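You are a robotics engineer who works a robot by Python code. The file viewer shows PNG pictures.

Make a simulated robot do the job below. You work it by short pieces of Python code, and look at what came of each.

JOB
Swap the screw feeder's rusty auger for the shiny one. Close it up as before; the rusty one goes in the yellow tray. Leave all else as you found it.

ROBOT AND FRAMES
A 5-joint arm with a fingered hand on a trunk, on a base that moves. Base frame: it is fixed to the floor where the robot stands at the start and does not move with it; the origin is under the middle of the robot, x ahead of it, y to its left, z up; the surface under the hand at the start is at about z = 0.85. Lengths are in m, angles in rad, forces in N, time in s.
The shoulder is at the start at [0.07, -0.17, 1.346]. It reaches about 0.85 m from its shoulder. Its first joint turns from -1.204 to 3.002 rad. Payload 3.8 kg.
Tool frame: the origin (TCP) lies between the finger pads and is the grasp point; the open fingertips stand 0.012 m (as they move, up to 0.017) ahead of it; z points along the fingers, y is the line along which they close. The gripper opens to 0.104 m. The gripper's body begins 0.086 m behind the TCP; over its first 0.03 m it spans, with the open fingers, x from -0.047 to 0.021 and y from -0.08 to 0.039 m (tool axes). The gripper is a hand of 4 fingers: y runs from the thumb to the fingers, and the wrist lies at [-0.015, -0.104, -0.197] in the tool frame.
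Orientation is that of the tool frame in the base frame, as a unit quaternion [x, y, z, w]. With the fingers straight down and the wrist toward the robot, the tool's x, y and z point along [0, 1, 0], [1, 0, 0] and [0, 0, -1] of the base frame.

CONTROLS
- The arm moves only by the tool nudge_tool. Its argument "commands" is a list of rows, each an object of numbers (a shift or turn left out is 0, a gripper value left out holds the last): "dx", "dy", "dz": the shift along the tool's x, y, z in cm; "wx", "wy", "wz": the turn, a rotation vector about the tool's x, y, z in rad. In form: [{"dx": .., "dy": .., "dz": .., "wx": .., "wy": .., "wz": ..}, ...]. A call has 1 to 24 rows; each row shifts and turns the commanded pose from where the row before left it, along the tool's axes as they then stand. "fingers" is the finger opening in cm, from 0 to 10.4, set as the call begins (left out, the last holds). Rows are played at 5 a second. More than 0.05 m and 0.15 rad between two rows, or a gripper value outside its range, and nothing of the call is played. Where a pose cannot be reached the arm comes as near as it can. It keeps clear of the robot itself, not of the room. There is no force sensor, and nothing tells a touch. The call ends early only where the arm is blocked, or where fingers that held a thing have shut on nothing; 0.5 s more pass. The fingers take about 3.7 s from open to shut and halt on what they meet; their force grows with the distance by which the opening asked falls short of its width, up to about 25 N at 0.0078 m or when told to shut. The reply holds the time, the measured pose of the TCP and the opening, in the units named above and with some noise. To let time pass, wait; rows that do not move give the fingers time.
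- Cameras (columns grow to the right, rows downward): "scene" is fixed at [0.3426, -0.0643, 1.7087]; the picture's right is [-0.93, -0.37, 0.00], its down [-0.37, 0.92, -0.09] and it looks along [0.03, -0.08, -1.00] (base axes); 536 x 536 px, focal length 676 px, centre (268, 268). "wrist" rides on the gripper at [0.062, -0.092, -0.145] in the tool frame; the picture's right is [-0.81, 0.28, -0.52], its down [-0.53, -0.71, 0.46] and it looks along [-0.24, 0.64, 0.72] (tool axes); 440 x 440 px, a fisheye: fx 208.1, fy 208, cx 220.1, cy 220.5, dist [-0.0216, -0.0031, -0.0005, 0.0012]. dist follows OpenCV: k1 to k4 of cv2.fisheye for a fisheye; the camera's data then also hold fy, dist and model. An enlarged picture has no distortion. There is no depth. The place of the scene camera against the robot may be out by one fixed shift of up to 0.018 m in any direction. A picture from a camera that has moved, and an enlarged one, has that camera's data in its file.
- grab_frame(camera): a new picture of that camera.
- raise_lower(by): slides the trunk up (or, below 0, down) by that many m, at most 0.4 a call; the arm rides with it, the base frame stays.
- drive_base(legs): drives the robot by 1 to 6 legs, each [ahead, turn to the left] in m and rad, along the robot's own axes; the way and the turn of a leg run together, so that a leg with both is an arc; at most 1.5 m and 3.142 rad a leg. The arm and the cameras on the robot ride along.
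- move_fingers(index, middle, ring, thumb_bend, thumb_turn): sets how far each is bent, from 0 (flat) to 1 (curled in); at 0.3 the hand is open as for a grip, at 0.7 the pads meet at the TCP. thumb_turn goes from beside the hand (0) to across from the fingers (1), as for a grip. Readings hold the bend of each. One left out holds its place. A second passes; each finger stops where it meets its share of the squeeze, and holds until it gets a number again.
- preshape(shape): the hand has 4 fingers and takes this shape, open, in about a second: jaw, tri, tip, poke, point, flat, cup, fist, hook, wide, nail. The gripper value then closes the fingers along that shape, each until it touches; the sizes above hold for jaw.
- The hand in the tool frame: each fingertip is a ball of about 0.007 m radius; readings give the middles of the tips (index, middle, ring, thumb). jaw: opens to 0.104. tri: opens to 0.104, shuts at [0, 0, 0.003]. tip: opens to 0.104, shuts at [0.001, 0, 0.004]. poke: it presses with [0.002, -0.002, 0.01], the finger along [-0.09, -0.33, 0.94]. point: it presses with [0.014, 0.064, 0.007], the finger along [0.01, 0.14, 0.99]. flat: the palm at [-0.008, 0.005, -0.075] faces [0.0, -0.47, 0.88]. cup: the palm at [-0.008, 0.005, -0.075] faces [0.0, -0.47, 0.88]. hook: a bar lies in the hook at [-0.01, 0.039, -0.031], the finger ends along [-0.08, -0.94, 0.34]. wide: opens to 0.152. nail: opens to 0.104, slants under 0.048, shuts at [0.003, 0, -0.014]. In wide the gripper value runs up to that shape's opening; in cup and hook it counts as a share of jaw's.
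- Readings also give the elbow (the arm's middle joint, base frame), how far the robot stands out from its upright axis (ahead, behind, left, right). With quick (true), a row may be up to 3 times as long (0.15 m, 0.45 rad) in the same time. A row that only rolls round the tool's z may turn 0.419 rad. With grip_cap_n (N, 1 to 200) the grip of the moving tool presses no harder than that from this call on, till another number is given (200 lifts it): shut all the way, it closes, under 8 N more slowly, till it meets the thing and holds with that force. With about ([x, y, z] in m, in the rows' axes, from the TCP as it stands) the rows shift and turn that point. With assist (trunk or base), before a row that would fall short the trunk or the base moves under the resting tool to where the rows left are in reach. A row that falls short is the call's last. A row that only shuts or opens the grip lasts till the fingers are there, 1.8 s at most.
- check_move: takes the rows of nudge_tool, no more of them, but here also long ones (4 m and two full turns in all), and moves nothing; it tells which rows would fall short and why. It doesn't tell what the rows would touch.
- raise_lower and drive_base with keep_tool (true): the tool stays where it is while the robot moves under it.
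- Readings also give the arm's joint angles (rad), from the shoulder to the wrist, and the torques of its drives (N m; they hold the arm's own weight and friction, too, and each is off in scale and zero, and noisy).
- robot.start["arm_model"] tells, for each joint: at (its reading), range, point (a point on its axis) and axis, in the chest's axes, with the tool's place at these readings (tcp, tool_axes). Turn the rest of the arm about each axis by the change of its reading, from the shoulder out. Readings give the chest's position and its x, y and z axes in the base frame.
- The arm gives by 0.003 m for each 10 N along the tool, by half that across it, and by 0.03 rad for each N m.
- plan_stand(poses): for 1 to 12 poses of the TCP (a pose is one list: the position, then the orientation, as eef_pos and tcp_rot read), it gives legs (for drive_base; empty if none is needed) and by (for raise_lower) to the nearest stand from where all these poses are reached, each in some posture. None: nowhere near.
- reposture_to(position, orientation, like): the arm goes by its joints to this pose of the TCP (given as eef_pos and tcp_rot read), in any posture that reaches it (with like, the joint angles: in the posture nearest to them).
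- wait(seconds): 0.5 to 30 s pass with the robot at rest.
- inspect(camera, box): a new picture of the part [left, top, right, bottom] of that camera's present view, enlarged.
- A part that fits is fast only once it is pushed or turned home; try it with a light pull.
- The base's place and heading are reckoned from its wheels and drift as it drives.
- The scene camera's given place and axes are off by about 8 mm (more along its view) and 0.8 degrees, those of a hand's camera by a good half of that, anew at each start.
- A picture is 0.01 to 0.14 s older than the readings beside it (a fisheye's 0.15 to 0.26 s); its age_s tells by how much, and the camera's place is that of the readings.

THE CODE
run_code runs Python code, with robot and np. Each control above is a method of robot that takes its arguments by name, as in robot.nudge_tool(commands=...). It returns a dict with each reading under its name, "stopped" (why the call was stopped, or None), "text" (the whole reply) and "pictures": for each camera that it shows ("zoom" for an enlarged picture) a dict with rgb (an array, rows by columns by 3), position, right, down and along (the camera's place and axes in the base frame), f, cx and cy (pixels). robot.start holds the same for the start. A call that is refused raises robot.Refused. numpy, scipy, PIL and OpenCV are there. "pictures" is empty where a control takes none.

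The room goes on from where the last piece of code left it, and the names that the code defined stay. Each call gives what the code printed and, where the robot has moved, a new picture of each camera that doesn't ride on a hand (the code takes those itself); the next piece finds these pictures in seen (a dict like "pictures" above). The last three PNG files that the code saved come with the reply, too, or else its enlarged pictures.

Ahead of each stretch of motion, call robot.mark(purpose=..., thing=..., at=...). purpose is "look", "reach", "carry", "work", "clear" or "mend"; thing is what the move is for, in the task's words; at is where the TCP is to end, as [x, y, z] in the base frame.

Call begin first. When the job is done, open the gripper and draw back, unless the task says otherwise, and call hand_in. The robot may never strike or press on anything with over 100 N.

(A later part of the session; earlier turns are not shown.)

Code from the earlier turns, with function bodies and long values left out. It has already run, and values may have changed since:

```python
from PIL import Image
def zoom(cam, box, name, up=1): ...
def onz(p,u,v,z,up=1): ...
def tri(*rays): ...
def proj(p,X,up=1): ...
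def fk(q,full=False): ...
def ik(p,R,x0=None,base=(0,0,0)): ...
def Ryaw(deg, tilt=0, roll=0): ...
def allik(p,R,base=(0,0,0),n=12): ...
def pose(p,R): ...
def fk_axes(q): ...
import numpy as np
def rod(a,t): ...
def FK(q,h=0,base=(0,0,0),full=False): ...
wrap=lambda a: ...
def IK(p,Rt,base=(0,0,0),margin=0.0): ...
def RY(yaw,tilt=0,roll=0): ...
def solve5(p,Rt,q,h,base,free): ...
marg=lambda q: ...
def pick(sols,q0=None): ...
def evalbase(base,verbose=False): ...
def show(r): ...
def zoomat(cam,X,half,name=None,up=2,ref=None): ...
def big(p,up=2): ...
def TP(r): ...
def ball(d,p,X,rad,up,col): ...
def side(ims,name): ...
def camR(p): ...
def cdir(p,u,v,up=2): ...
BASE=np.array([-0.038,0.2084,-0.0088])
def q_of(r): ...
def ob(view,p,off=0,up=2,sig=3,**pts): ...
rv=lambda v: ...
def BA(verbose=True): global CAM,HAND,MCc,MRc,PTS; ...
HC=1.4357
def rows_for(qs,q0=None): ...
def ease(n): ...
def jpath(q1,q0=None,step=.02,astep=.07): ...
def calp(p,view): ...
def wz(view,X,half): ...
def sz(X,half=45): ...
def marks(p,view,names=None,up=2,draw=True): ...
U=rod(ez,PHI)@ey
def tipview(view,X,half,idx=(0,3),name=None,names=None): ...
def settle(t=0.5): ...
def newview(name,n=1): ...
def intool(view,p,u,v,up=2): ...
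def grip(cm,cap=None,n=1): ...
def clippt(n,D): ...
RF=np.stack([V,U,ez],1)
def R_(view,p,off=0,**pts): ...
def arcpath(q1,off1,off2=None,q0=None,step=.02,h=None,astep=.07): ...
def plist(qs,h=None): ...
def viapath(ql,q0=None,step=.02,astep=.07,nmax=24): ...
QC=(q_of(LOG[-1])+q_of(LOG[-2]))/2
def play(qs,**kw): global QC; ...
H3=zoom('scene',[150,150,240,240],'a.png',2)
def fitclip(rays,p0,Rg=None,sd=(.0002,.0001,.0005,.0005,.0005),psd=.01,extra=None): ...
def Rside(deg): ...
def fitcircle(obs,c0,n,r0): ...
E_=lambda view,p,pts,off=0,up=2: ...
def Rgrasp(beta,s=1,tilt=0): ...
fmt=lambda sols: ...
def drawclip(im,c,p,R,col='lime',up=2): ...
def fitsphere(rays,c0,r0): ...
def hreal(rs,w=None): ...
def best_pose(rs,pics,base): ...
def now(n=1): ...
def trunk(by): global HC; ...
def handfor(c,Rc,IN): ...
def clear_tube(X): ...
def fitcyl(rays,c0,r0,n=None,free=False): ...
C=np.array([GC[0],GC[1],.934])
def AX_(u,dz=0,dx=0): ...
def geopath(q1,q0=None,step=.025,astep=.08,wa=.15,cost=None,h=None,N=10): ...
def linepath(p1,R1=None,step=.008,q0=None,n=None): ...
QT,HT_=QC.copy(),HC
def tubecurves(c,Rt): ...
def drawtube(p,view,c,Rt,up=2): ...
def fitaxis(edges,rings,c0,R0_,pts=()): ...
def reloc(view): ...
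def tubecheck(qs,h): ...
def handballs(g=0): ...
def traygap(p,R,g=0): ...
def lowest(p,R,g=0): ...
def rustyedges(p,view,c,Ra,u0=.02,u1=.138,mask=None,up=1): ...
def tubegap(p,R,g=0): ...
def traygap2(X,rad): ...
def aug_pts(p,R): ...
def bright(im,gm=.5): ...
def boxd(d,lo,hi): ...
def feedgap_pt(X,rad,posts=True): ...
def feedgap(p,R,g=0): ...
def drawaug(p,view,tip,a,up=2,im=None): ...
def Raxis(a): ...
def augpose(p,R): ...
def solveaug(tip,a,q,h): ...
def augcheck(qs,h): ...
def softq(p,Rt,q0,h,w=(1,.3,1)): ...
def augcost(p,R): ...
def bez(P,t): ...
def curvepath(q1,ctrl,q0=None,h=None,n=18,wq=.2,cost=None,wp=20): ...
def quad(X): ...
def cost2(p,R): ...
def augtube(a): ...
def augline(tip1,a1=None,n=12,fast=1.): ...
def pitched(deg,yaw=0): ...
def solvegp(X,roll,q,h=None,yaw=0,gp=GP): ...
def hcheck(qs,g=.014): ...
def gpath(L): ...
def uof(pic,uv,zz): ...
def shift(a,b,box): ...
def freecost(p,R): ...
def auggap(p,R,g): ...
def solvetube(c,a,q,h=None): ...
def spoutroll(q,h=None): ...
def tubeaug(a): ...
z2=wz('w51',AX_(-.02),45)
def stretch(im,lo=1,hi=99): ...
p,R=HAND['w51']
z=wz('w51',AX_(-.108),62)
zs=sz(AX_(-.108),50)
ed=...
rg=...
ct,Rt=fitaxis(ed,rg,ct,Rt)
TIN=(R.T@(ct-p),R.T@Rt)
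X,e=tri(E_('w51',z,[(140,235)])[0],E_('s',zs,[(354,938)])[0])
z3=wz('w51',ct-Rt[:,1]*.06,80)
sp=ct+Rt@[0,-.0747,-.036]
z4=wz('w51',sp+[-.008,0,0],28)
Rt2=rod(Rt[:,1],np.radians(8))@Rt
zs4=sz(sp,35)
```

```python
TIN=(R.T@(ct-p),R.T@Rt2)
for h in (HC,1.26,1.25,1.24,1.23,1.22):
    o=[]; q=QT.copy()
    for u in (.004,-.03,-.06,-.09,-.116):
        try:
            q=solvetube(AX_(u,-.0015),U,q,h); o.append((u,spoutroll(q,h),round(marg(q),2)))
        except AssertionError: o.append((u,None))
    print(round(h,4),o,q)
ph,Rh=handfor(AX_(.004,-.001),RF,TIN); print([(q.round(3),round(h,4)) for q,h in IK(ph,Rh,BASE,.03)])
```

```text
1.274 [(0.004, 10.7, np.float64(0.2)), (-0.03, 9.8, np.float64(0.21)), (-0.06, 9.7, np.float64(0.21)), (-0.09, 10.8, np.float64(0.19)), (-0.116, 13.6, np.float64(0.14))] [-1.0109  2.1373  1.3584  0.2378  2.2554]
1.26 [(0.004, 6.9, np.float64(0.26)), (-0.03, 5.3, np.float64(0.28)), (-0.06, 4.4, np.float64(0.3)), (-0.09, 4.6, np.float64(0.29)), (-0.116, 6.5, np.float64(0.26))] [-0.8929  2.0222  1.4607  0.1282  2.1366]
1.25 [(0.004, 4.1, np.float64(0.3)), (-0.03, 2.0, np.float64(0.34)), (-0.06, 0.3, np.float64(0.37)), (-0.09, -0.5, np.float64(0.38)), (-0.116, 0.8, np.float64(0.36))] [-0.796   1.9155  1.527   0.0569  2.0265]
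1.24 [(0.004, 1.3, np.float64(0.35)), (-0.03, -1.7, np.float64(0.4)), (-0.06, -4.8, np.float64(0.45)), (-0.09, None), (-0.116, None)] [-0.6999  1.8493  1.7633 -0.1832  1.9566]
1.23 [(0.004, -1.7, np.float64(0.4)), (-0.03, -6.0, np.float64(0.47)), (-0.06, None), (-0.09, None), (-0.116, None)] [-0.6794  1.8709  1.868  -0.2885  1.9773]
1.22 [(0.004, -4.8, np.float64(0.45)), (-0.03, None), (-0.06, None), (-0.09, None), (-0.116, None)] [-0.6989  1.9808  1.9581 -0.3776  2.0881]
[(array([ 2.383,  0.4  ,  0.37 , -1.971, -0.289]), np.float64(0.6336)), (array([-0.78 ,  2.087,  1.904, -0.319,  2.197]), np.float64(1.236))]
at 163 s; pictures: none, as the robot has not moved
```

```python
H1=1.248
q=QT.copy(); o=[]
for u in np.linspace(.004,-.114,13):
    q=solvetube(AX_(u,-.0025,-.003),U,q,H1); o.append(q); print(round(u,3),q,spoutroll(q,H1))
qs=jpath(q,step=.008,astep=.04); tubecheck(qs,HC)
assert min(tubeaug(a)[0] for a in qs)>.005
```

```text
0.004 [-0.8341  2.1398  1.8699 -0.2826  2.2523] 3.2
-0.006 [-0.8226  2.1022  1.8529 -0.2665  2.2143] 2.5
-0.016 [-0.8107  2.0653  1.8349 -0.2493  2.1769] 1.8
-0.026 [-0.7985  2.0291  1.8158 -0.2311  2.1403] 1.0
-0.035 [-0.786   1.9939  1.7957 -0.2117  2.1046] 0.3
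-0.045 [-0.7735  1.96    1.7743 -0.191   2.0702] -0.5
-0.055 [-0.761   1.9276  1.7516 -0.169   2.0373] -1.2
-0.065 [-0.7492  1.8975  1.7275 -0.1455  2.0067] -2.0
-0.075 [-0.7385  1.8705  1.7017 -0.1202  1.9793] -2.6
-0.084 [-0.7301  1.8482  1.6738 -0.0927  1.9566] -3.1
-0.094 [-0.7256  1.8328  1.6434 -0.0625  1.9411] -3.4
-0.104 [-0.7272  1.8271  1.6095 -0.0285  1.9355] -3.3
-0.114 [-0.737   1.8332  1.5713  0.01    1.9419] -2.7
[ 0.4643 -0.3042  0.9386] auger 0.009 tray 0.015 clip 0.077 low 0.9
[ 0.4632 -0.3056  0.9437] auger 0.011 tray 0.02 clip 0.078 low 0.905
[ 0.4625 -0.3058  0.9492] auger 0.011 tray 0.025 clip 0.079 low 0.91
[ 0.4625 -0.3046  0.9544] auger 0.01 tray 0.03 clip 0.081 low 0.915
[ 0.4631 -0.3025  0.9587] auger 0.008 tray 0.034 clip 0.084 low 0.919
[ 0.4637 -0.3007  0.9613] auger 0.006 tray 0.037 clip 0.086 low 0.922
at 163 s; pictures: none, as the robot has not moved
```

```python
robot.mark(purpose='carry',thing='outlet tube onto the auger',at=[float(x) for x in FK(q,H1,BASE)[0]])
play(qs)
trunk(H1-HC)
settle()
w=newview('w52',1); p,R=HAND['w52']; ct,Rt=p+R@TIN[0],R@TIN[1]; print('pred c',RF.T@(ct-C),'rear',RF.T@(ct+Rt[:,1]*.0475-C))
z=wz('w52',AX_(-.095),70); stretch(drawtube(z,'w52',ct,Rt)).save('a.png')
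zs=sz(AX_(-.095),50); stretch(drawtube(zs,'s',ct,Rt)).save('b.png')
z2=wz('w52',AX_(-.02),45); drawaug(z2,'w52',AX_(-.0595,-.0025,-.0008),pitched(1),im=marks(z2,'w52')).save('c.png')
```

```text
Traceback (most recent call last):
  File "code123", line 2, in <module>
    play(qs)
    ~~~~^^^^
  File "code31", line 6, in play
    if not c.startswith('every row'): raise RuntimeError(c)
                                      ^^^^^^^^^^^^^^^^^^^^^
RuntimeError: would fall short: row 6 (row 6: the arm can't take that pose from this posture; short by 0.003 m and 0.035 rad; no clear posture reaches the last pose from here; it does with the tool turned by [-0.017, -0.262, -0.017] rad about the base axes; with assist the robot looks for a place from which the rows are in reach)
fingertips at the last pose, as now bent (base frame): [[0.487, -0.293, 0.961], [0.487, -0.311, 0.96], [0.45, -0.331, 1.023], [0.448, -0.299, 0.955]]
at 163 s; pictures: scene
```

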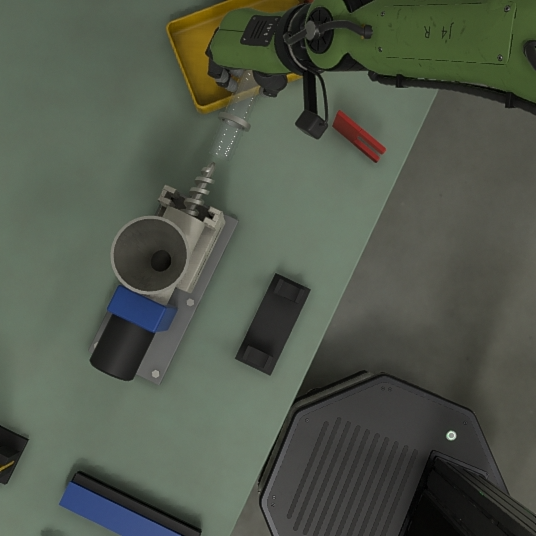

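```python
rows=rows_for(qs)
for dz in (-.3,-.15,0,.15,.3):
    rr=[dict(r_,dz=r_['dz']+dz/len(rows)) for r_ in rows]; print(dz,robot.check_move(commands=rr)['text'][:230].split('\n')[0])
for h in (1.246,1.25,1.252,1.255,1.258):
    q=QT.copy(); o=[]
    for u in np.linspace(.004,-.114,13):
        q=solvetube(AX_(u,-.0025,-.003),U,q,h); o.append(q)
    qq=jpath(q,step=.008,astep=.04)
    print(h,spoutroll(o[0],h),robot.check_move(commands=rows_for(qq))['text'][:130].split('\n')[0],'||',robot.check_move(commands=rows_for(qq+o[::-1][1:]))['text'][:200].split('\n')[0])
```

```text
-0.3 every row is in reach
-0.15 every row is in reach
0 would fall short: row 6 (row 6: the arm can't take that pose from this posture; short by 0.003 m and 0.035 rad; no clear posture reaches the last pose from here; it does with the tool turned by [-0.017, -0.262, -0.017] rad about t
0.15 would fall short: row 5 (row 5: the arm can't take that pose from this posture; short by 0.004 m and 0.052 rad; no clear posture reaches the last pose from here; it does with the base -0.1 m ahead and 0.0 to the left and the trunk
0.3 would fall short: row 4 (row 4: the arm can't take that pose from this posture; short by 0.004 m and 0.052 rad; no clear posture reaches the last pose from here; it does with the base -0.1 m ahead and 0.0 to the left and the trunk
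1.246 2.6 would fall short: row 6 (row 6: the arm can't take that pose from this posture; short by 0.004 m and 0.035 rad; no clear posture r || would fall short: row 6, 14 (row 6: the arm can't take that pose from this posture; short by 0.004 m and 0.035 rad; another posture of the arm reaches the last pose; with assist the robot looks for a 
1.25 3.8 every row is in reach || every row is in reach
1.252 4.3 every row is in reach || every row is in reach
1.255 5.2 every row is in reach || every row is in reach
1.258 6.0 every row is in reach || every row is in reach
at 163 s; pictures: scene
```

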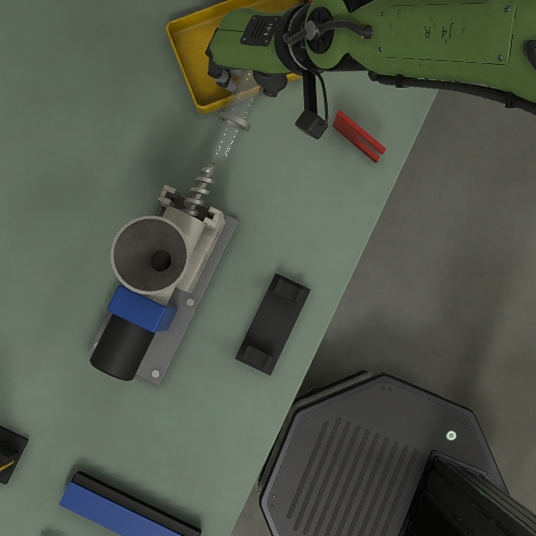

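```python
def interval(qq,dzs=np.arange(-.9,.91,.15)):
    rows=rows_for(qq); s=''
    for dz in dzs:
        rr=rows[:-1]+[dict(rows[-1],dz=rows[-1]['dz']+float(dz))]; s+='o' if robot.check_move(commands=rr)['text'].startswith('every') else '.'
    return s
print('here',interval([QC]))
for h in (1.251,1.255):
    q=QT.copy(); o=[]
    for u in np.linspace(.004,-.114,13):
        q=solvetube(AX_(u,-.0025,-.003),U,q,h); o.append(q)
    qq=jpath(q,step=.008,astep=.04); print(h,interval(qq),interval(qq+o[::-1][1:7]),interval(qq+o[::-1][1:]))
```

```text
here ..ooooooo....
1.251 .ooooooo..... ..ooooo...... ....ooooo....
1.255 ..ooooooo.... ..ooooo...... ...oooooo....
at 163 s; pictures: scene
```

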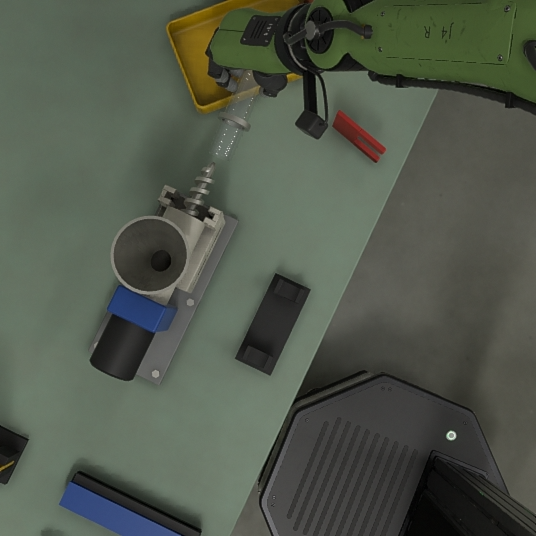

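```python
H1=1.252
q=QT.copy()
for u in np.linspace(.004,-.114,13): q=solvetube(AX_(u,-.0028,-.003),U,q,H1)
qs=jpath(q,step=.008,astep=.04)
play(qs)
trunk(H1-HC)
settle()
w=newview('w52',1); p,R=HAND['w52']; ct,Rt=p+R@TIN[0],R@TIN[1]; print('pred c',RF.T@(ct-C),'rear',RF.T@(ct+Rt[:,1]*.0475-C))
z=wz('w52',AX_(-.095),70); stretch(drawtube(z,'w52',ct,Rt)).save('a.png')
zs=sz(AX_(-.095),50); stretch(drawtube(zs,'s',ct,Rt)).save('b.png')
z2=wz('w52',AX_(-.02),45); drawaug(z2,'w52',AX_(-.0595,-.0025,-.0008),pitched(1),im=marks(z2,'w52')).save('c.png')
```

```text
stopped: None | t 164.2 pos [0.4669, -0.3, 0.9568] rot [0.735, 0.674, 0.072, 0.016] gap 0.0225
  q [-0.796, 1.911, 0.0, 1.541, 0.0, 0.04, 2.023] tau [14.73, 11.29, 0.01, -2.23, -0.02, -0.06, 0.02] chest [-0.0361, 0.2078, 1.2729] odo [-0.038, 0.2086, -0.009]
  cmd [ 0.4639 -0.3007  0.957 ] fk [ 0.4654 -0.3003  0.9579] dq [-0.0028  0.0084 -0.0003 -0.0024  0.0095] 
  tips [[0.009, 0.0179, 0.0038], [-0.0088, 0.0188, 0.0029], [-0.0255, -0.0037, -0.0651], [-0.0008, -0.0212, 0.0033]] bend [0.62, 0.61, 1.0, 0.61, 1.0]
stopped: None | t 165.2 pos [0.4671, -0.3011, 0.936] rot [0.735, 0.674, 0.072, 0.016] gap 0.0226
  q [-0.794, 1.909, 0.0, 1.539, 0.0, 0.042, 2.021] tau [14.63, 10.18, -0.16, -1.85, -0.01, -0.21, 0.06] chest [-0.0367, 0.2091, 1.2525] odo [-0.038, 0.2086, -0.009]
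  cmd [ 0.4639 -0.3007  0.935 ] now [ 0.4656 -0.3011  0.9365] dq [-0.0008  0.0064 -0.0023 -0.0004  0.0075] h 1.252 [-0.704, 0.236]
stopped: None | t 165.7 pos [0.467, -0.3011, 0.9358] rot [0.735, 0.674, 0.072, 0.016] gap 0.0226
  q [-0.794, 1.909, 0.0, 1.541, 0.0, 0.04, 2.021] tau [14.23, 10.52, -0.08, -1.98, -0.01, -0.14, 0.1] chest [-0.0366, 0.209, 1.2526] odo [-0.038, 0.2086, -0.009]
w52 [ 0.4655 -0.3005  0.9363] cam [ 0.4668 -0.2997  0.9363] rot err deg [-7.1523  4.7857  1.5713]
pred c [-0.0013 -0.1138 -0.0015] rear [-0.0012 -0.0663 -0.0016]
{'postFBo': (543, 257), 'postFFi': (601, 356), 'postFFo': (664, 325), 'postNBi': (172, 399), 'postNBo': (39, 451), 'postNFi': (347, 484), 'postNFo': (233, 544), 'redFB': (541, 32), 'redFF': (577, 53), 'redNB': (52, 118), 'redNF': (111, 149), 'rtip': (821, 650), 'spout': (868, 719)}
at 166 s; pictures: scene, a.png, b.png, c.png
```

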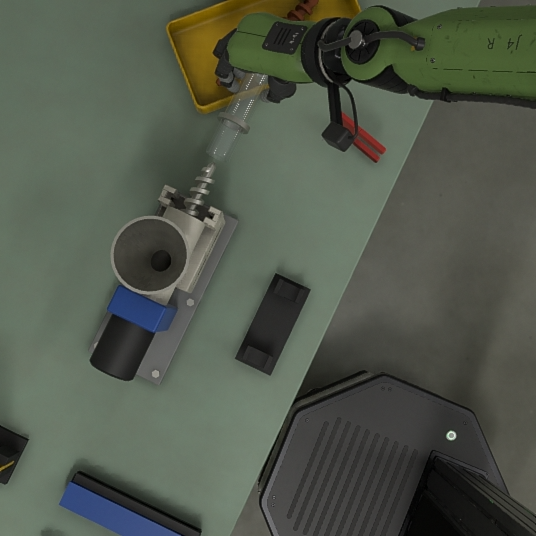

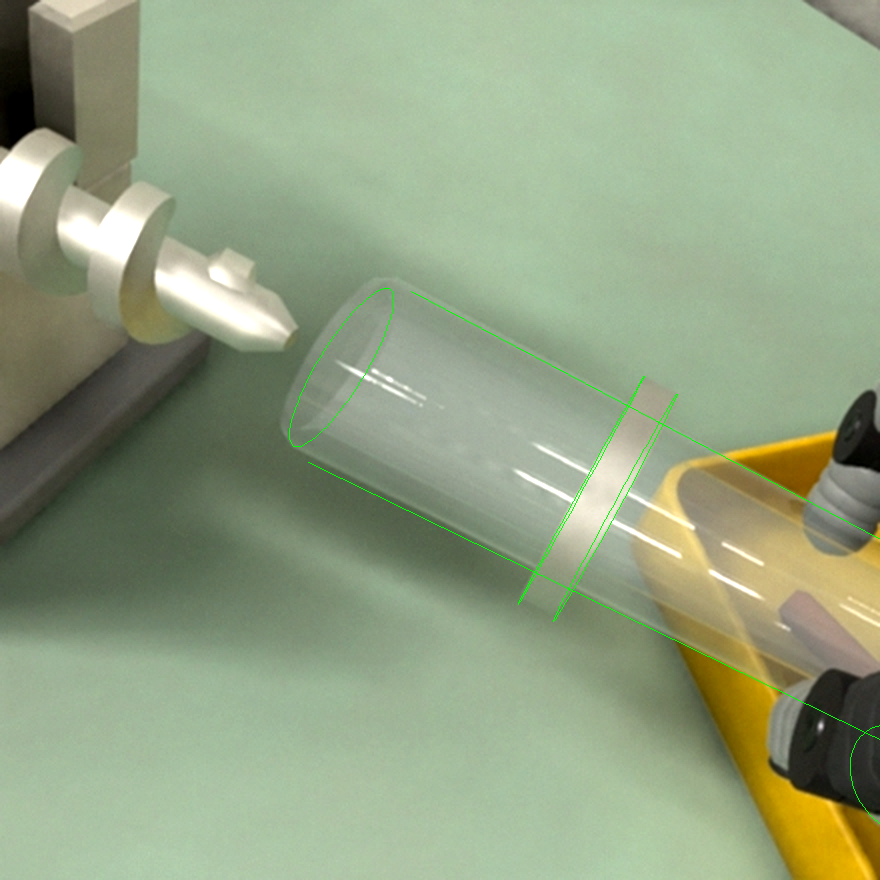

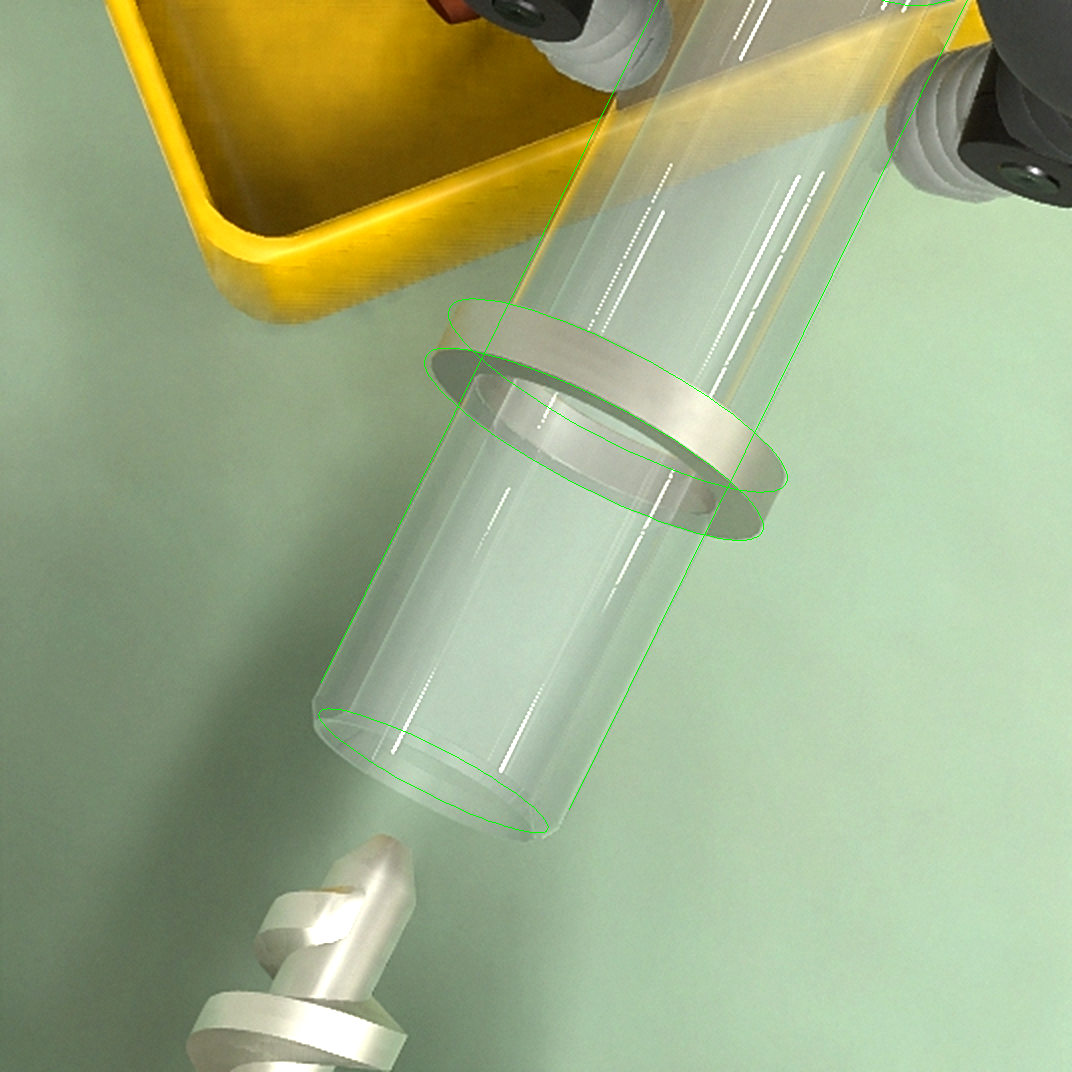

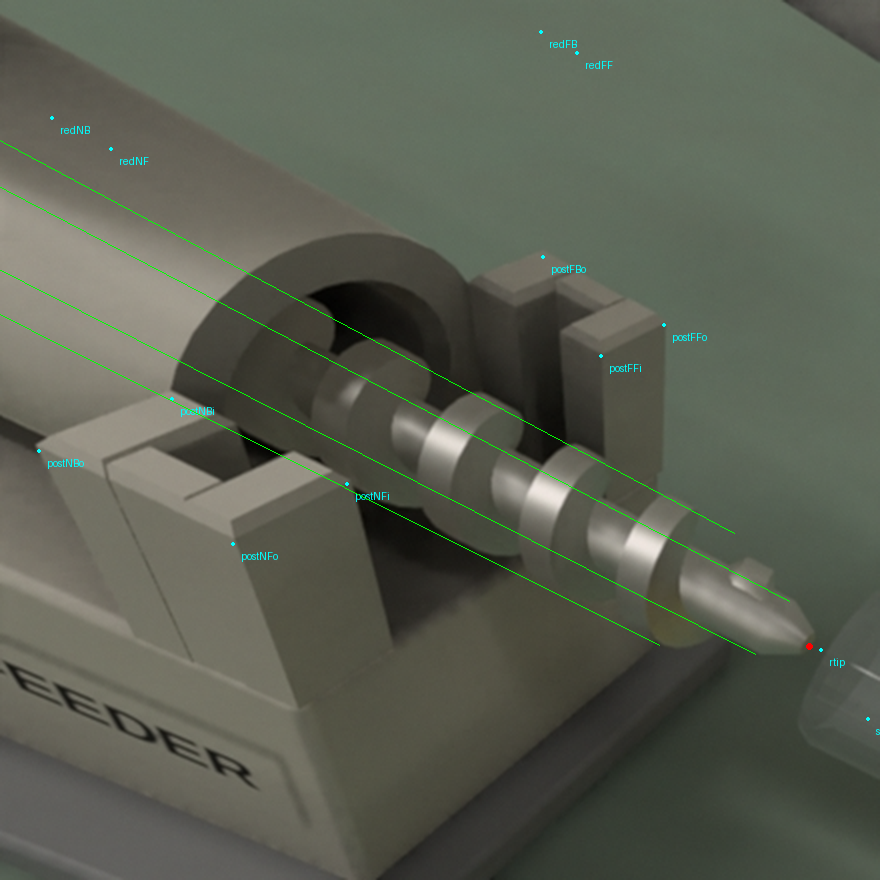

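```python
ob('w52',z2,postFBo=(542,252),postFFo=(664,321),postFFi=(601,352),postNFi=(346,479),postNFo=(232,539),postNBi=(170,392),postNBo=(36,445))
reloc('w52'); p,R=HAND['w52']
ed=[(E_('w52',z,[(397,280),(500,335),(628,405),(662,423),(800,498),(290,445),(420,511),(537,570),(572,588),(700,653)]),.015),
    (E_('s',zs,[(313,704),(390,548),(463,403),(514,300),(616,96),(560,826),(630,686),(704,536),(754,436),(880,183)]),.015)]
rg=[(E_('w52',z,[(643,381),(588,470),(520,600)]),.006,.0205),(E_('w52',z,[(675,397),(620,490),(556,616)]),0,.0205),
    (E_('s',zs,[(450,350),(520,364),(600,399),(690,452),(740,540),(600,500),(480,423)]),.006,.0205),(E_('s',zs,[(470,299),(560,321),(650,364),(740,421)]),0,.0205)]
ct,Rt=fitaxis(ed,rg,p+R@TIN[0],R@TIN[1]); print('rear',RF.T@(ct+Rt[:,1]*.0475-C))
print('via TIN',RF.T@(p+R@TIN[0]-C),RF.T@(p+R@(TIN[0]+TIN[1][:,1]*.0475)-C))
pc,Rc=FK(QC,HC,BASE); print('cmd',RF.T@(pc+Rc@TIN[0]-C))
```

```text
reloc mm [-0.211  -0.2166 -0.5333 -0.3456  0.012   0.1437]
c rel [-0.0014 -0.1138 -0.0018] +- [0.0001 0.0001 0.0002] yaw(+V) 0.53 pitch(rear up) 0.19 +- [0.18 0.28] 
 res [-0.   0.  -0.1 -0.1 -0.1 -0.5 -0.3 -0.2 -0.1  0.1 -0.3 -0.2 -0.2 -0.1 -0.1 -0.  -0.  -0.1 -0.1 -0.2  0.2  0.1  0.3  0.1 -0.1 -0.2  0.2  0.   0.1
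  0.   0.3 -0.3  0.1  0.   0.1  0.2  0. ]
rear [-0.001  -0.0663 -0.0017]
via TIN [-0.0015 -0.114  -0.0021] [-0.0014 -0.0665 -0.0021]
cmd [-0.003  -0.114  -0.0028]
at 166 s; pictures: none, as the robot has not moved
```

```python
robot.mark(purpose='work',thing='slide the outlet tube home',at=[float(x) for x in AX_(-.040,.002)])
def tpath(u0,u1,n,us,zs_,vs,a=U):
    q=QC.copy(); out=[]
    for t in ease(n):
        u=u0+(u1-u0)*t; q=solvetube(AX_(u,np.interp(u,us,zs_),np.interp(u,us,vs)),a,q); out.append(q)
    return out
BOXT=[110,150,290,330]
T0=zoom('wrist',BOXT,'a.png',2)
qs=tpath(-.114,-.043,13,[-.114,-.105,-.085,-.043],[-.0028,-.0032,-.0032,-.002],[-.003,-.0027,-.0027,-.0024])
r=play(qs)
settle()
w=newview('w53',1); p,R=HAND['w53']; ct,Rt=p+R@TIN[0],R@TIN[1]; print('pred c',RF.T@(ct-C),'rear',RF.T@(ct+Rt[:,1]*.0475-C))
T1=zoom('wrist',BOXT,'a.png',2); Image.blend(big(T0),big(T1),.5).save('a.png')
z=wz('w53',AX_(-.022),62); stretch(drawtube(z,'w53',ct,Rt)).save('b.png'); marks(z,'w53')
zs=sz(AX_(-.025),42); stretch(drawtube(zs,'s',ct,Rt)).save('c.png')
```

```text
stopped: None | t 168.7 pos [0.4711, -0.2303, 0.9367] rot [0.736, 0.674, 0.069, 0.011] gap 0.0226
  q [-0.806, 2.012, 0.0, 1.758, 0.0, -0.176, 2.124] tau [16.04, 9.42, -0.14, -1.78, -0.02, -0.14, 0.14] chest [-0.0364, 0.2087, 1.2527] odo [-0.038, 0.2086, -0.009]
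  cmd [ 0.4688 -0.2298  0.9358] fk [ 0.47   -0.2299  0.9365] dq [-0.0023  0.0073 -0.0018 -0.001   0.008 ] 
  tips [[0.009, 0.0179, 0.0038], [-0.0081, 0.0177, 0.0035], [-0.0255, -0.0037, -0.0651], [0.0011, -0.0217, 0.0035]] bend [0.62, 0.62, 1.0, 0.6, 1.0]
stopped: None | t 169.2 pos [0.471, -0.2303, 0.9367] rot [0.736, 0.674, 0.069, 0.011] gap 0.0226
  q [-0.806, 2.011, 0.0, 1.758, 0.0, -0.175, 2.124] tau [16.03, 9.09, -0.07, -1.7, 0.0, -0.23, 0.1] chest [-0.0364, 0.2088, 1.2527] odo [-0.038, 0.2086, -0.009]
w53 [ 0.4698 -0.2298  0.9366] cam [ 0.4711 -0.2304  0.9361] rot err deg [-6.3553  4.8317  1.5924]
pred c [-0.0014 -0.0429 -0.0012] rear [-0.0013  0.0046 -0.0012]
{'postFBo': (431, 134), 'postFFi': (514, 256), 'postFFo': (556, 204), 'postNBi': (178, 379), 'postNBo': (90, 464), 'postNFi': (349, 462), 'postNFo': (278, 553), 'redNB': (245, 186), 'redNF': (299, 213), 'rtip': (750, 579), 'spout': (780, 646)}
at 169 s; pictures: scene, a.png, b.png, c.png
```

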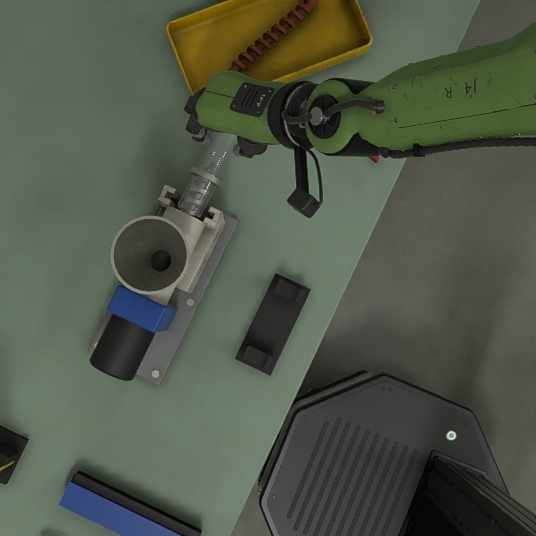

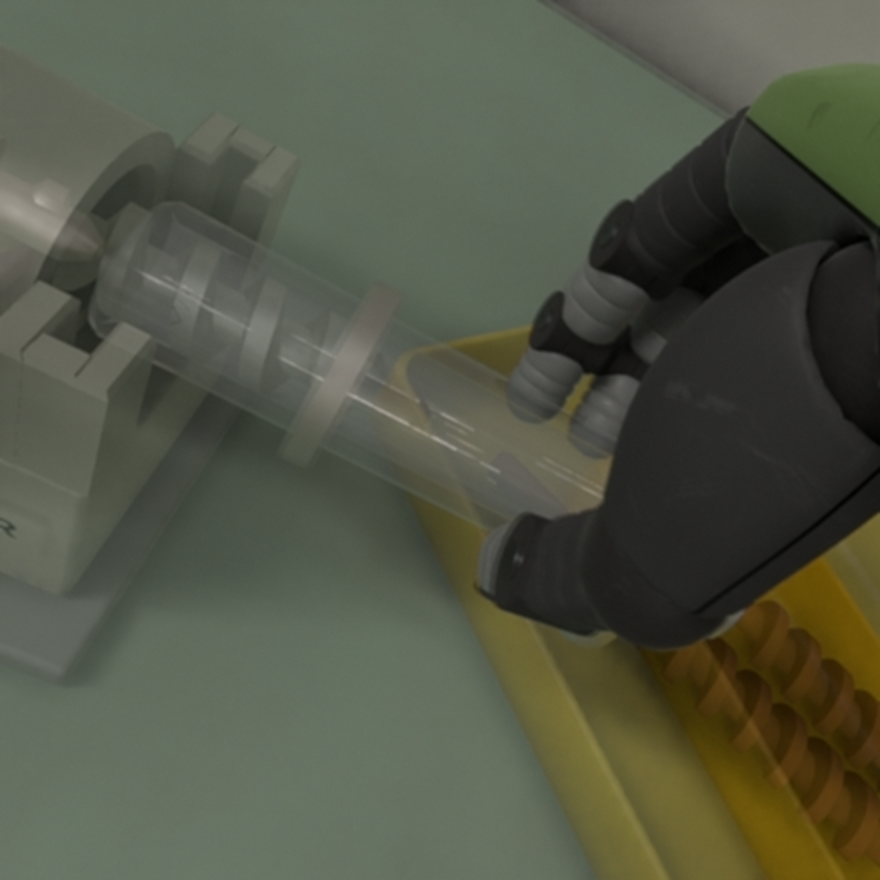

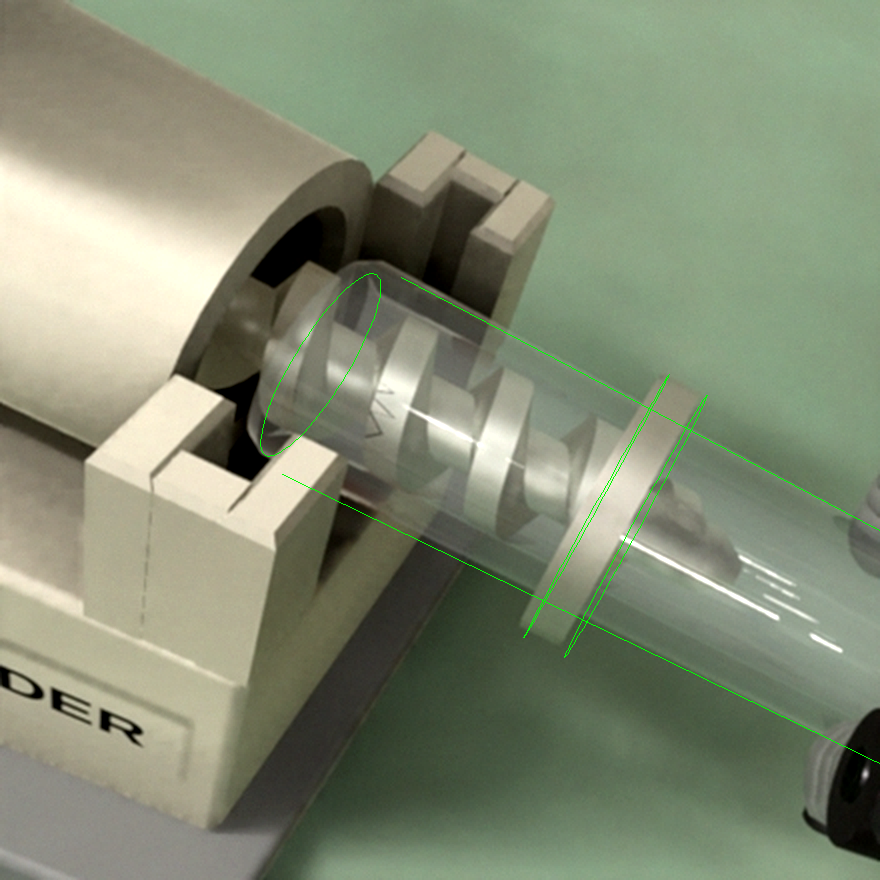

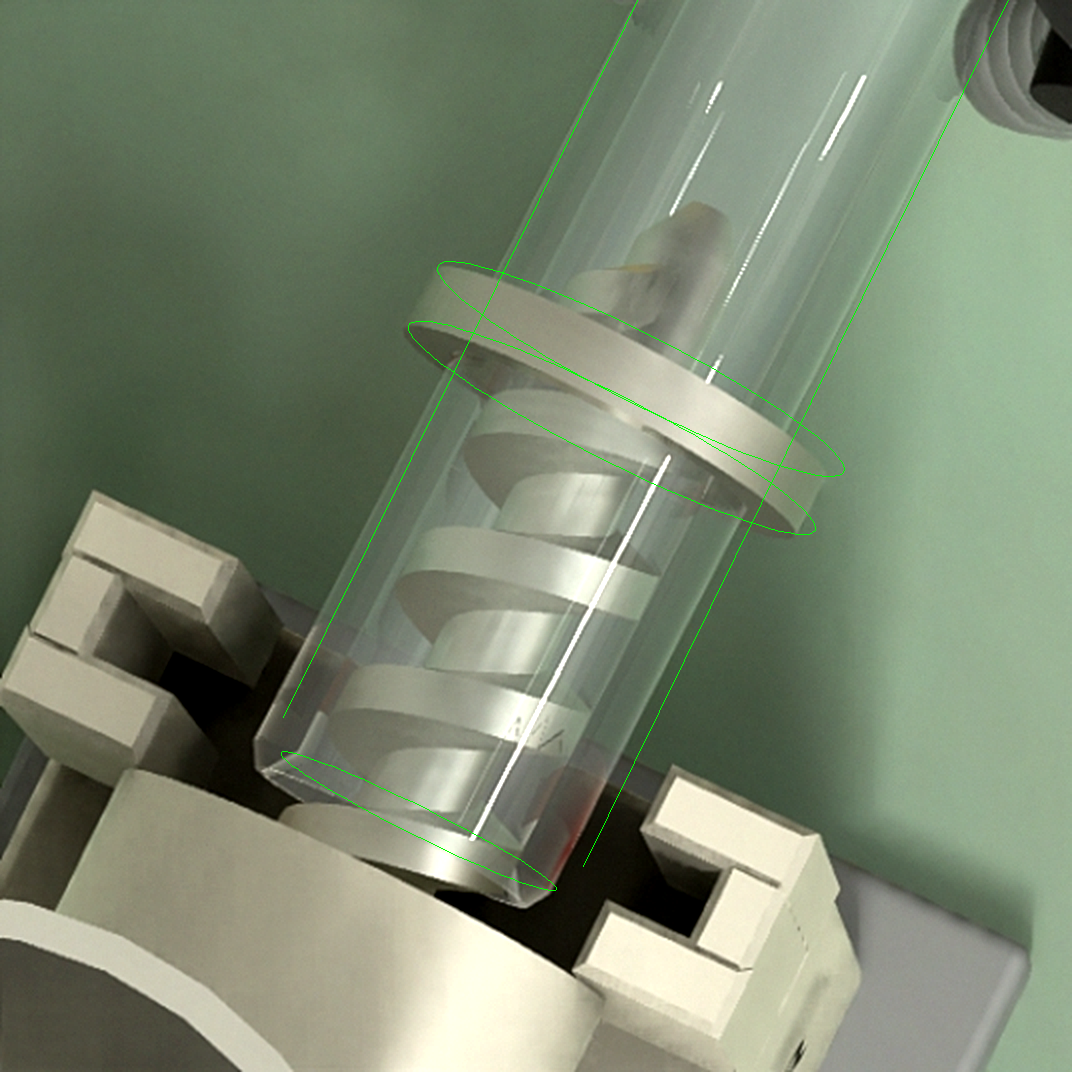

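```python
ob('w53',z,postFBo=(430,131),postFFo=(555,201),postFFi=(513,253),postNFi=(347,459),postNFo=(275,549),postNBi=(175,375),postNBo=(86,460))
reloc('w53'); p,R=HAND['w53']
ed=[(E_('w53',z,[(383,262),(490,320),(650,404),(688,425),(860,516),(335,494),(440,546),(540,594),(585,616),(810,726)]),.015),
    (E_('s',zs,[(255,740),(310,630),(380,492),(447,362),(496,268),(628,4),(555,888),(610,775),(680,640),(742,520),(785,430),(955,98)]),.015)]
rg=[(E_('w53',z,[(664,376),(594,497),(522,627)]),.006,.0205),(E_('w53',z,[(702,396),(636,518),(563,646)]),0,.0205),
    (E_('s',zs,[(440,322),(520,349),(610,391),(700,441),(760,486)]),.006,.0205),(E_('s',zs,[(470,263),(560,294),(650,337),(740,390),(800,436)]),0,.0205)]
ct,Rt=fitaxis(ed,rg,p+R@TIN[0],R@TIN[1]); print('rear',RF.T@(ct+Rt[:,1]*.0475-C))
TIN=(R.T@(ct-p),R.T@Rt); print(TIN)
pc,Rc=FK(QC,HC,BASE); print('cmd',RF.T@(pc+Rc@TIN[0]-C),RF.T@(pc+Rc@(TIN[0]+TIN[1][:,1]*.0475)-C))
stretch(drawtube(z,'w53',ct,Rt)).save('b.png'); stretch(drawtube(zs,'s',ct,Rt)).save('c.png')
sp=ct+Rt@[0,-.0747,-.036]
z4=wz('w53',sp+[-.004,0,0],28); bright(drawtube(z4,'w53',ct,Rt),.7).save('a.png')
```

```text
reloc mm [-0.0776 -0.3377 -0.3091 -0.0991 -0.0183  0.1577]
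c rel [-0.0003 -0.0428 -0.0021] +- [0.0001 0.0001 0.0003] yaw(+V) 0.81 pitch(rear up) -0.24 +- [0.19 0.33] 
 res [-0.  -0.1  0.1  0.1  0.3  0.3  0.3  0.1  0.1 -0.1  0.1  0.1  0.1  0.  -0.1  0.1  0.  -0.2  0.   0.1 -0.1  0.1  0.1  0.   0.3 -0.2  0.2 -0.3 -0.
 -0.2 -0.3 -0.3  0.2  0.  -0.2 -0.2 -0.1  0.3]
rear [ 0.0003  0.0047 -0.0023]
(array([ 0.0445, -0.0008,  0.0076]), array([[ 0.0066,  0.9959,  0.0898],
       [ 0.9909, -0.0186,  0.1334],
       [ 0.1345,  0.0881, -0.987 ]]))
cmd [-0.0013 -0.0426 -0.0025] [-0.0007  0.0049 -0.0027]
at 169 s; pictures: b.png, c.png, a.png
```

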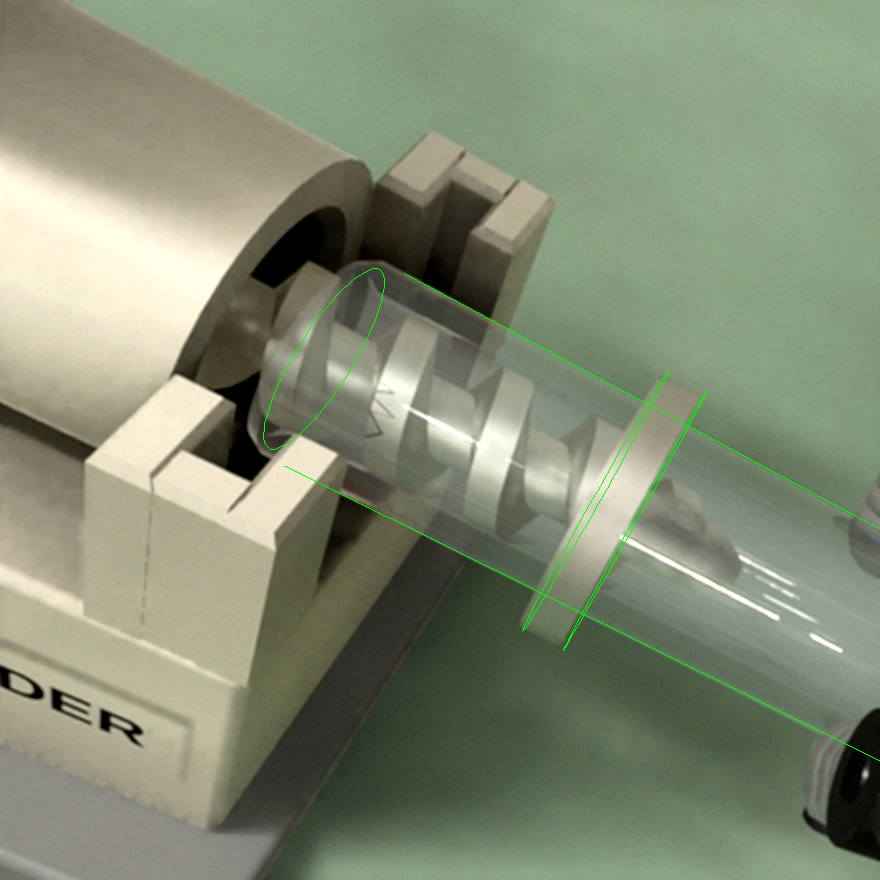

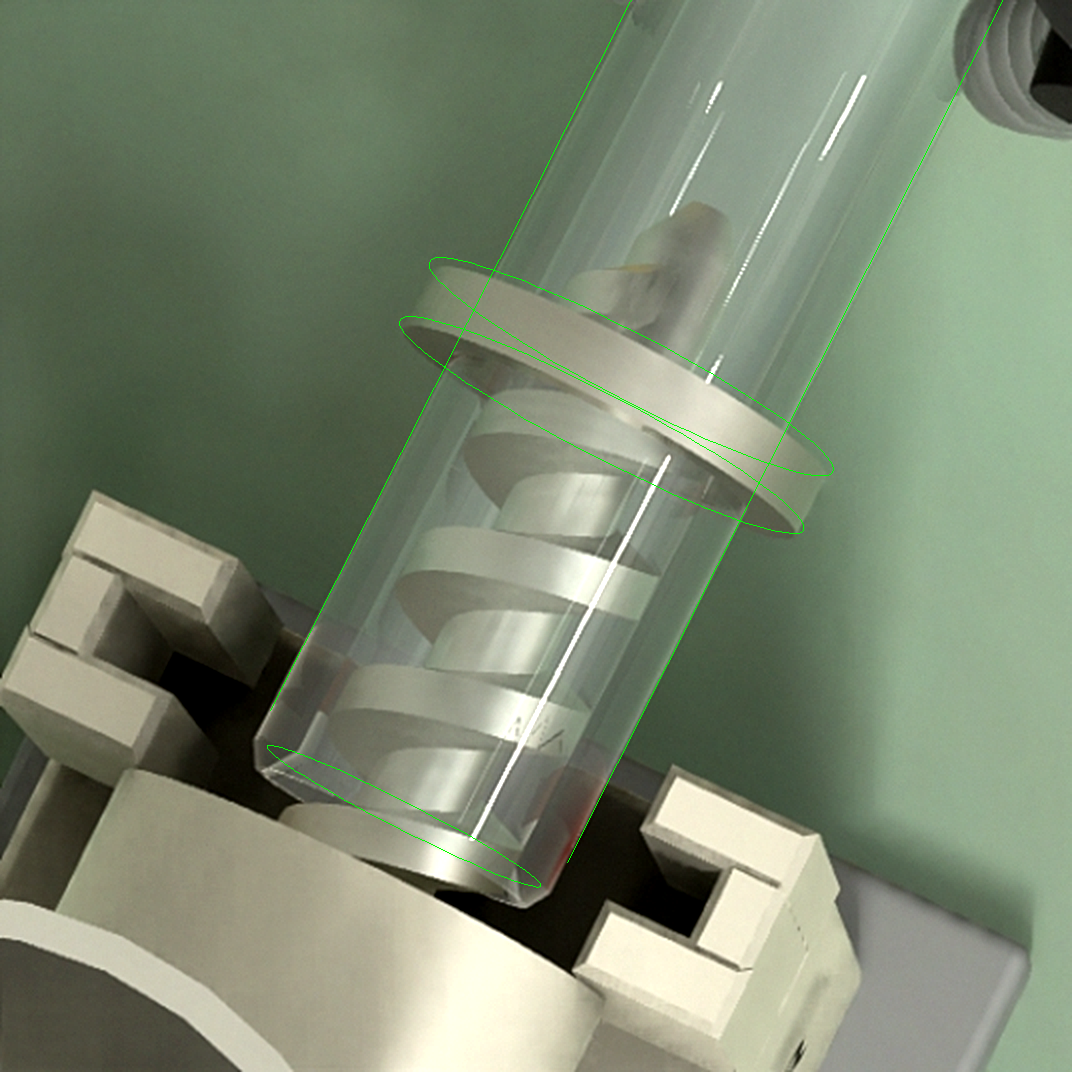

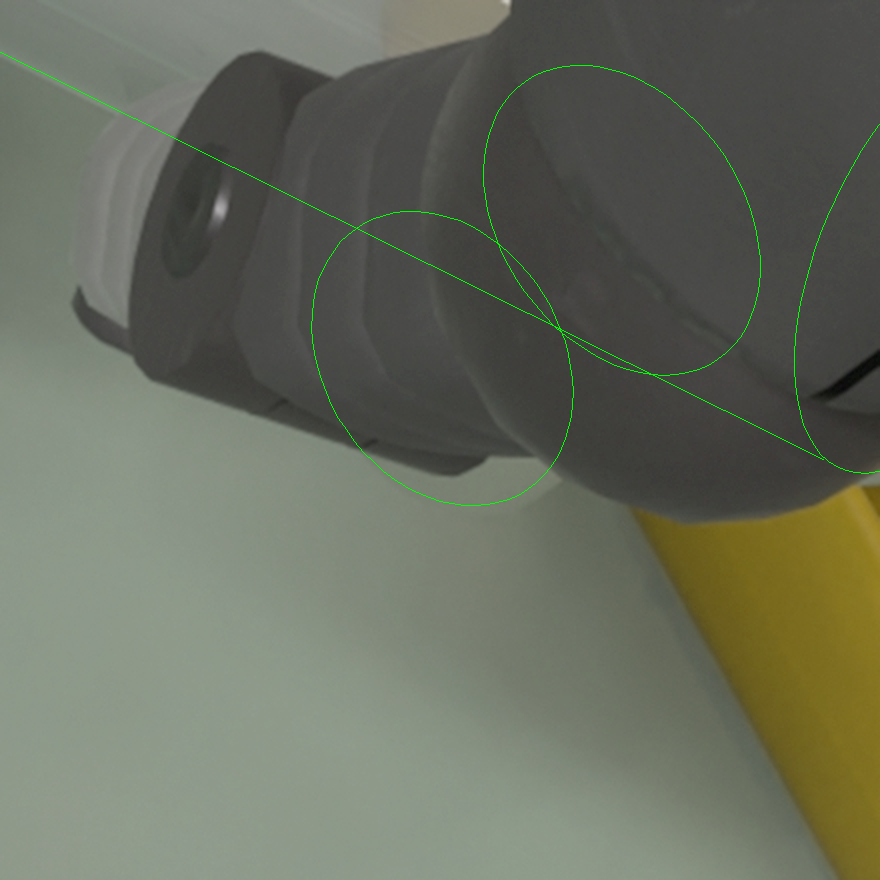

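```python
q=QC.copy(); qs=[]
for u,dz,pit in ((-.0412,-.0016,.1),(-.039,-.001,.4),(-.036,-.001,.4),(-.0325,-.001,.4),(-.028,-.001,.4),(-.023,-.001,.4),(-.0175,-.001,.4),(-.012,-.001,.4),(-.007,-.001,.4),(-.0025,-.0012,.4),(.001,-.0012,.4),(.004,-.0012,.4),(.006,-.0012,.4),(.007,-.0012,.4)):
    q=solvetube(AX_(u,dz,-.0012),pitched(pit,.2),q); qs.append(q)
print(spoutroll(q),feedgap(*FK(q,HC,BASE),.022))
r=play(qs)
settle()
w=newview('w54',1); p,R=HAND['w54']; ct,Rt=p+R@TIN[0],R@TIN[1]; print('pred c',RF.T@(ct-C),'rear',RF.T@(ct+Rt[:,1]*.0475-C))
z=wz('w54',AX_(-.012),55); stretch(drawtube(z,'w54',ct,Rt)).save('a.png'); marks(z,'w54')
zz=zoom('scene',[150,150,240,240],'b.png',2)
Image.blend(big(zz),big(H3),.5).save('c.png')
```

```text
5.0 0.010104929371653247
stopped: None | t 172.0 pos [0.4765, -0.1826, 0.9373] rot [0.735, 0.676, 0.049, -0.013] gap 0.0225
  q [-0.857, 2.183, 0.0, 1.836, 0.0, -0.237, 2.295] tau [17.67, 8.74, 0.01, -0.94, -0.01, -0.06, 0.22] chest [-0.0364, 0.2083, 1.2523] odo [-0.038, 0.2086, -0.009]
  cmd [ 0.4725 -0.1804  0.9367] fk [ 0.4753 -0.1819  0.9375] dq [-0.0041  0.0114 -0.0083  0.001   0.0085] 
  tips [[0.0085, 0.0174, 0.0037], [-0.0078, 0.0179, 0.0036], [-0.0255, -0.0037, -0.0651], [0.0003, -0.0211, 0.003]] bend [0.62, 0.61, 1.0, 0.6, 1.0]
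stopped: None | t 172.5 pos [0.4765, -0.1826, 0.9373] rot [0.735, 0.676, 0.049, -0.013] gap 0.0225
  q [-0.857, 2.183, 0.0, 1.836, 0.0, -0.237, 2.297] tau [17.71, 8.52, -0.21, -0.99, -0.04, -0.02, 0.19] chest [-0.0365, 0.2081, 1.2523] odo [-0.038, 0.2086, -0.009]
w54 [ 0.4754 -0.1818  0.9378] cam [ 0.477  -0.1826  0.9382] rot err deg [-2.7577  5.1639  1.3394]
pred c [ 0.0019  0.0057 -0.0003] rear [ 0.0022  0.0532 -0.0002]
{'postFBo': (439, 62), 'postFFi': (547, 219), 'postFFo': (581, 141), 'postNBi': (230, 430), 'postNBo': (160, 554), 'postNFi': (416, 520), 'postNFo': (363, 649), 'redNB': (415, 308), 'redNF': (473, 336), 'rtip': (817, 601), 'spout': (839, 667)}
at 173 s; pictures: scene, a.png, b.png, c.png
```

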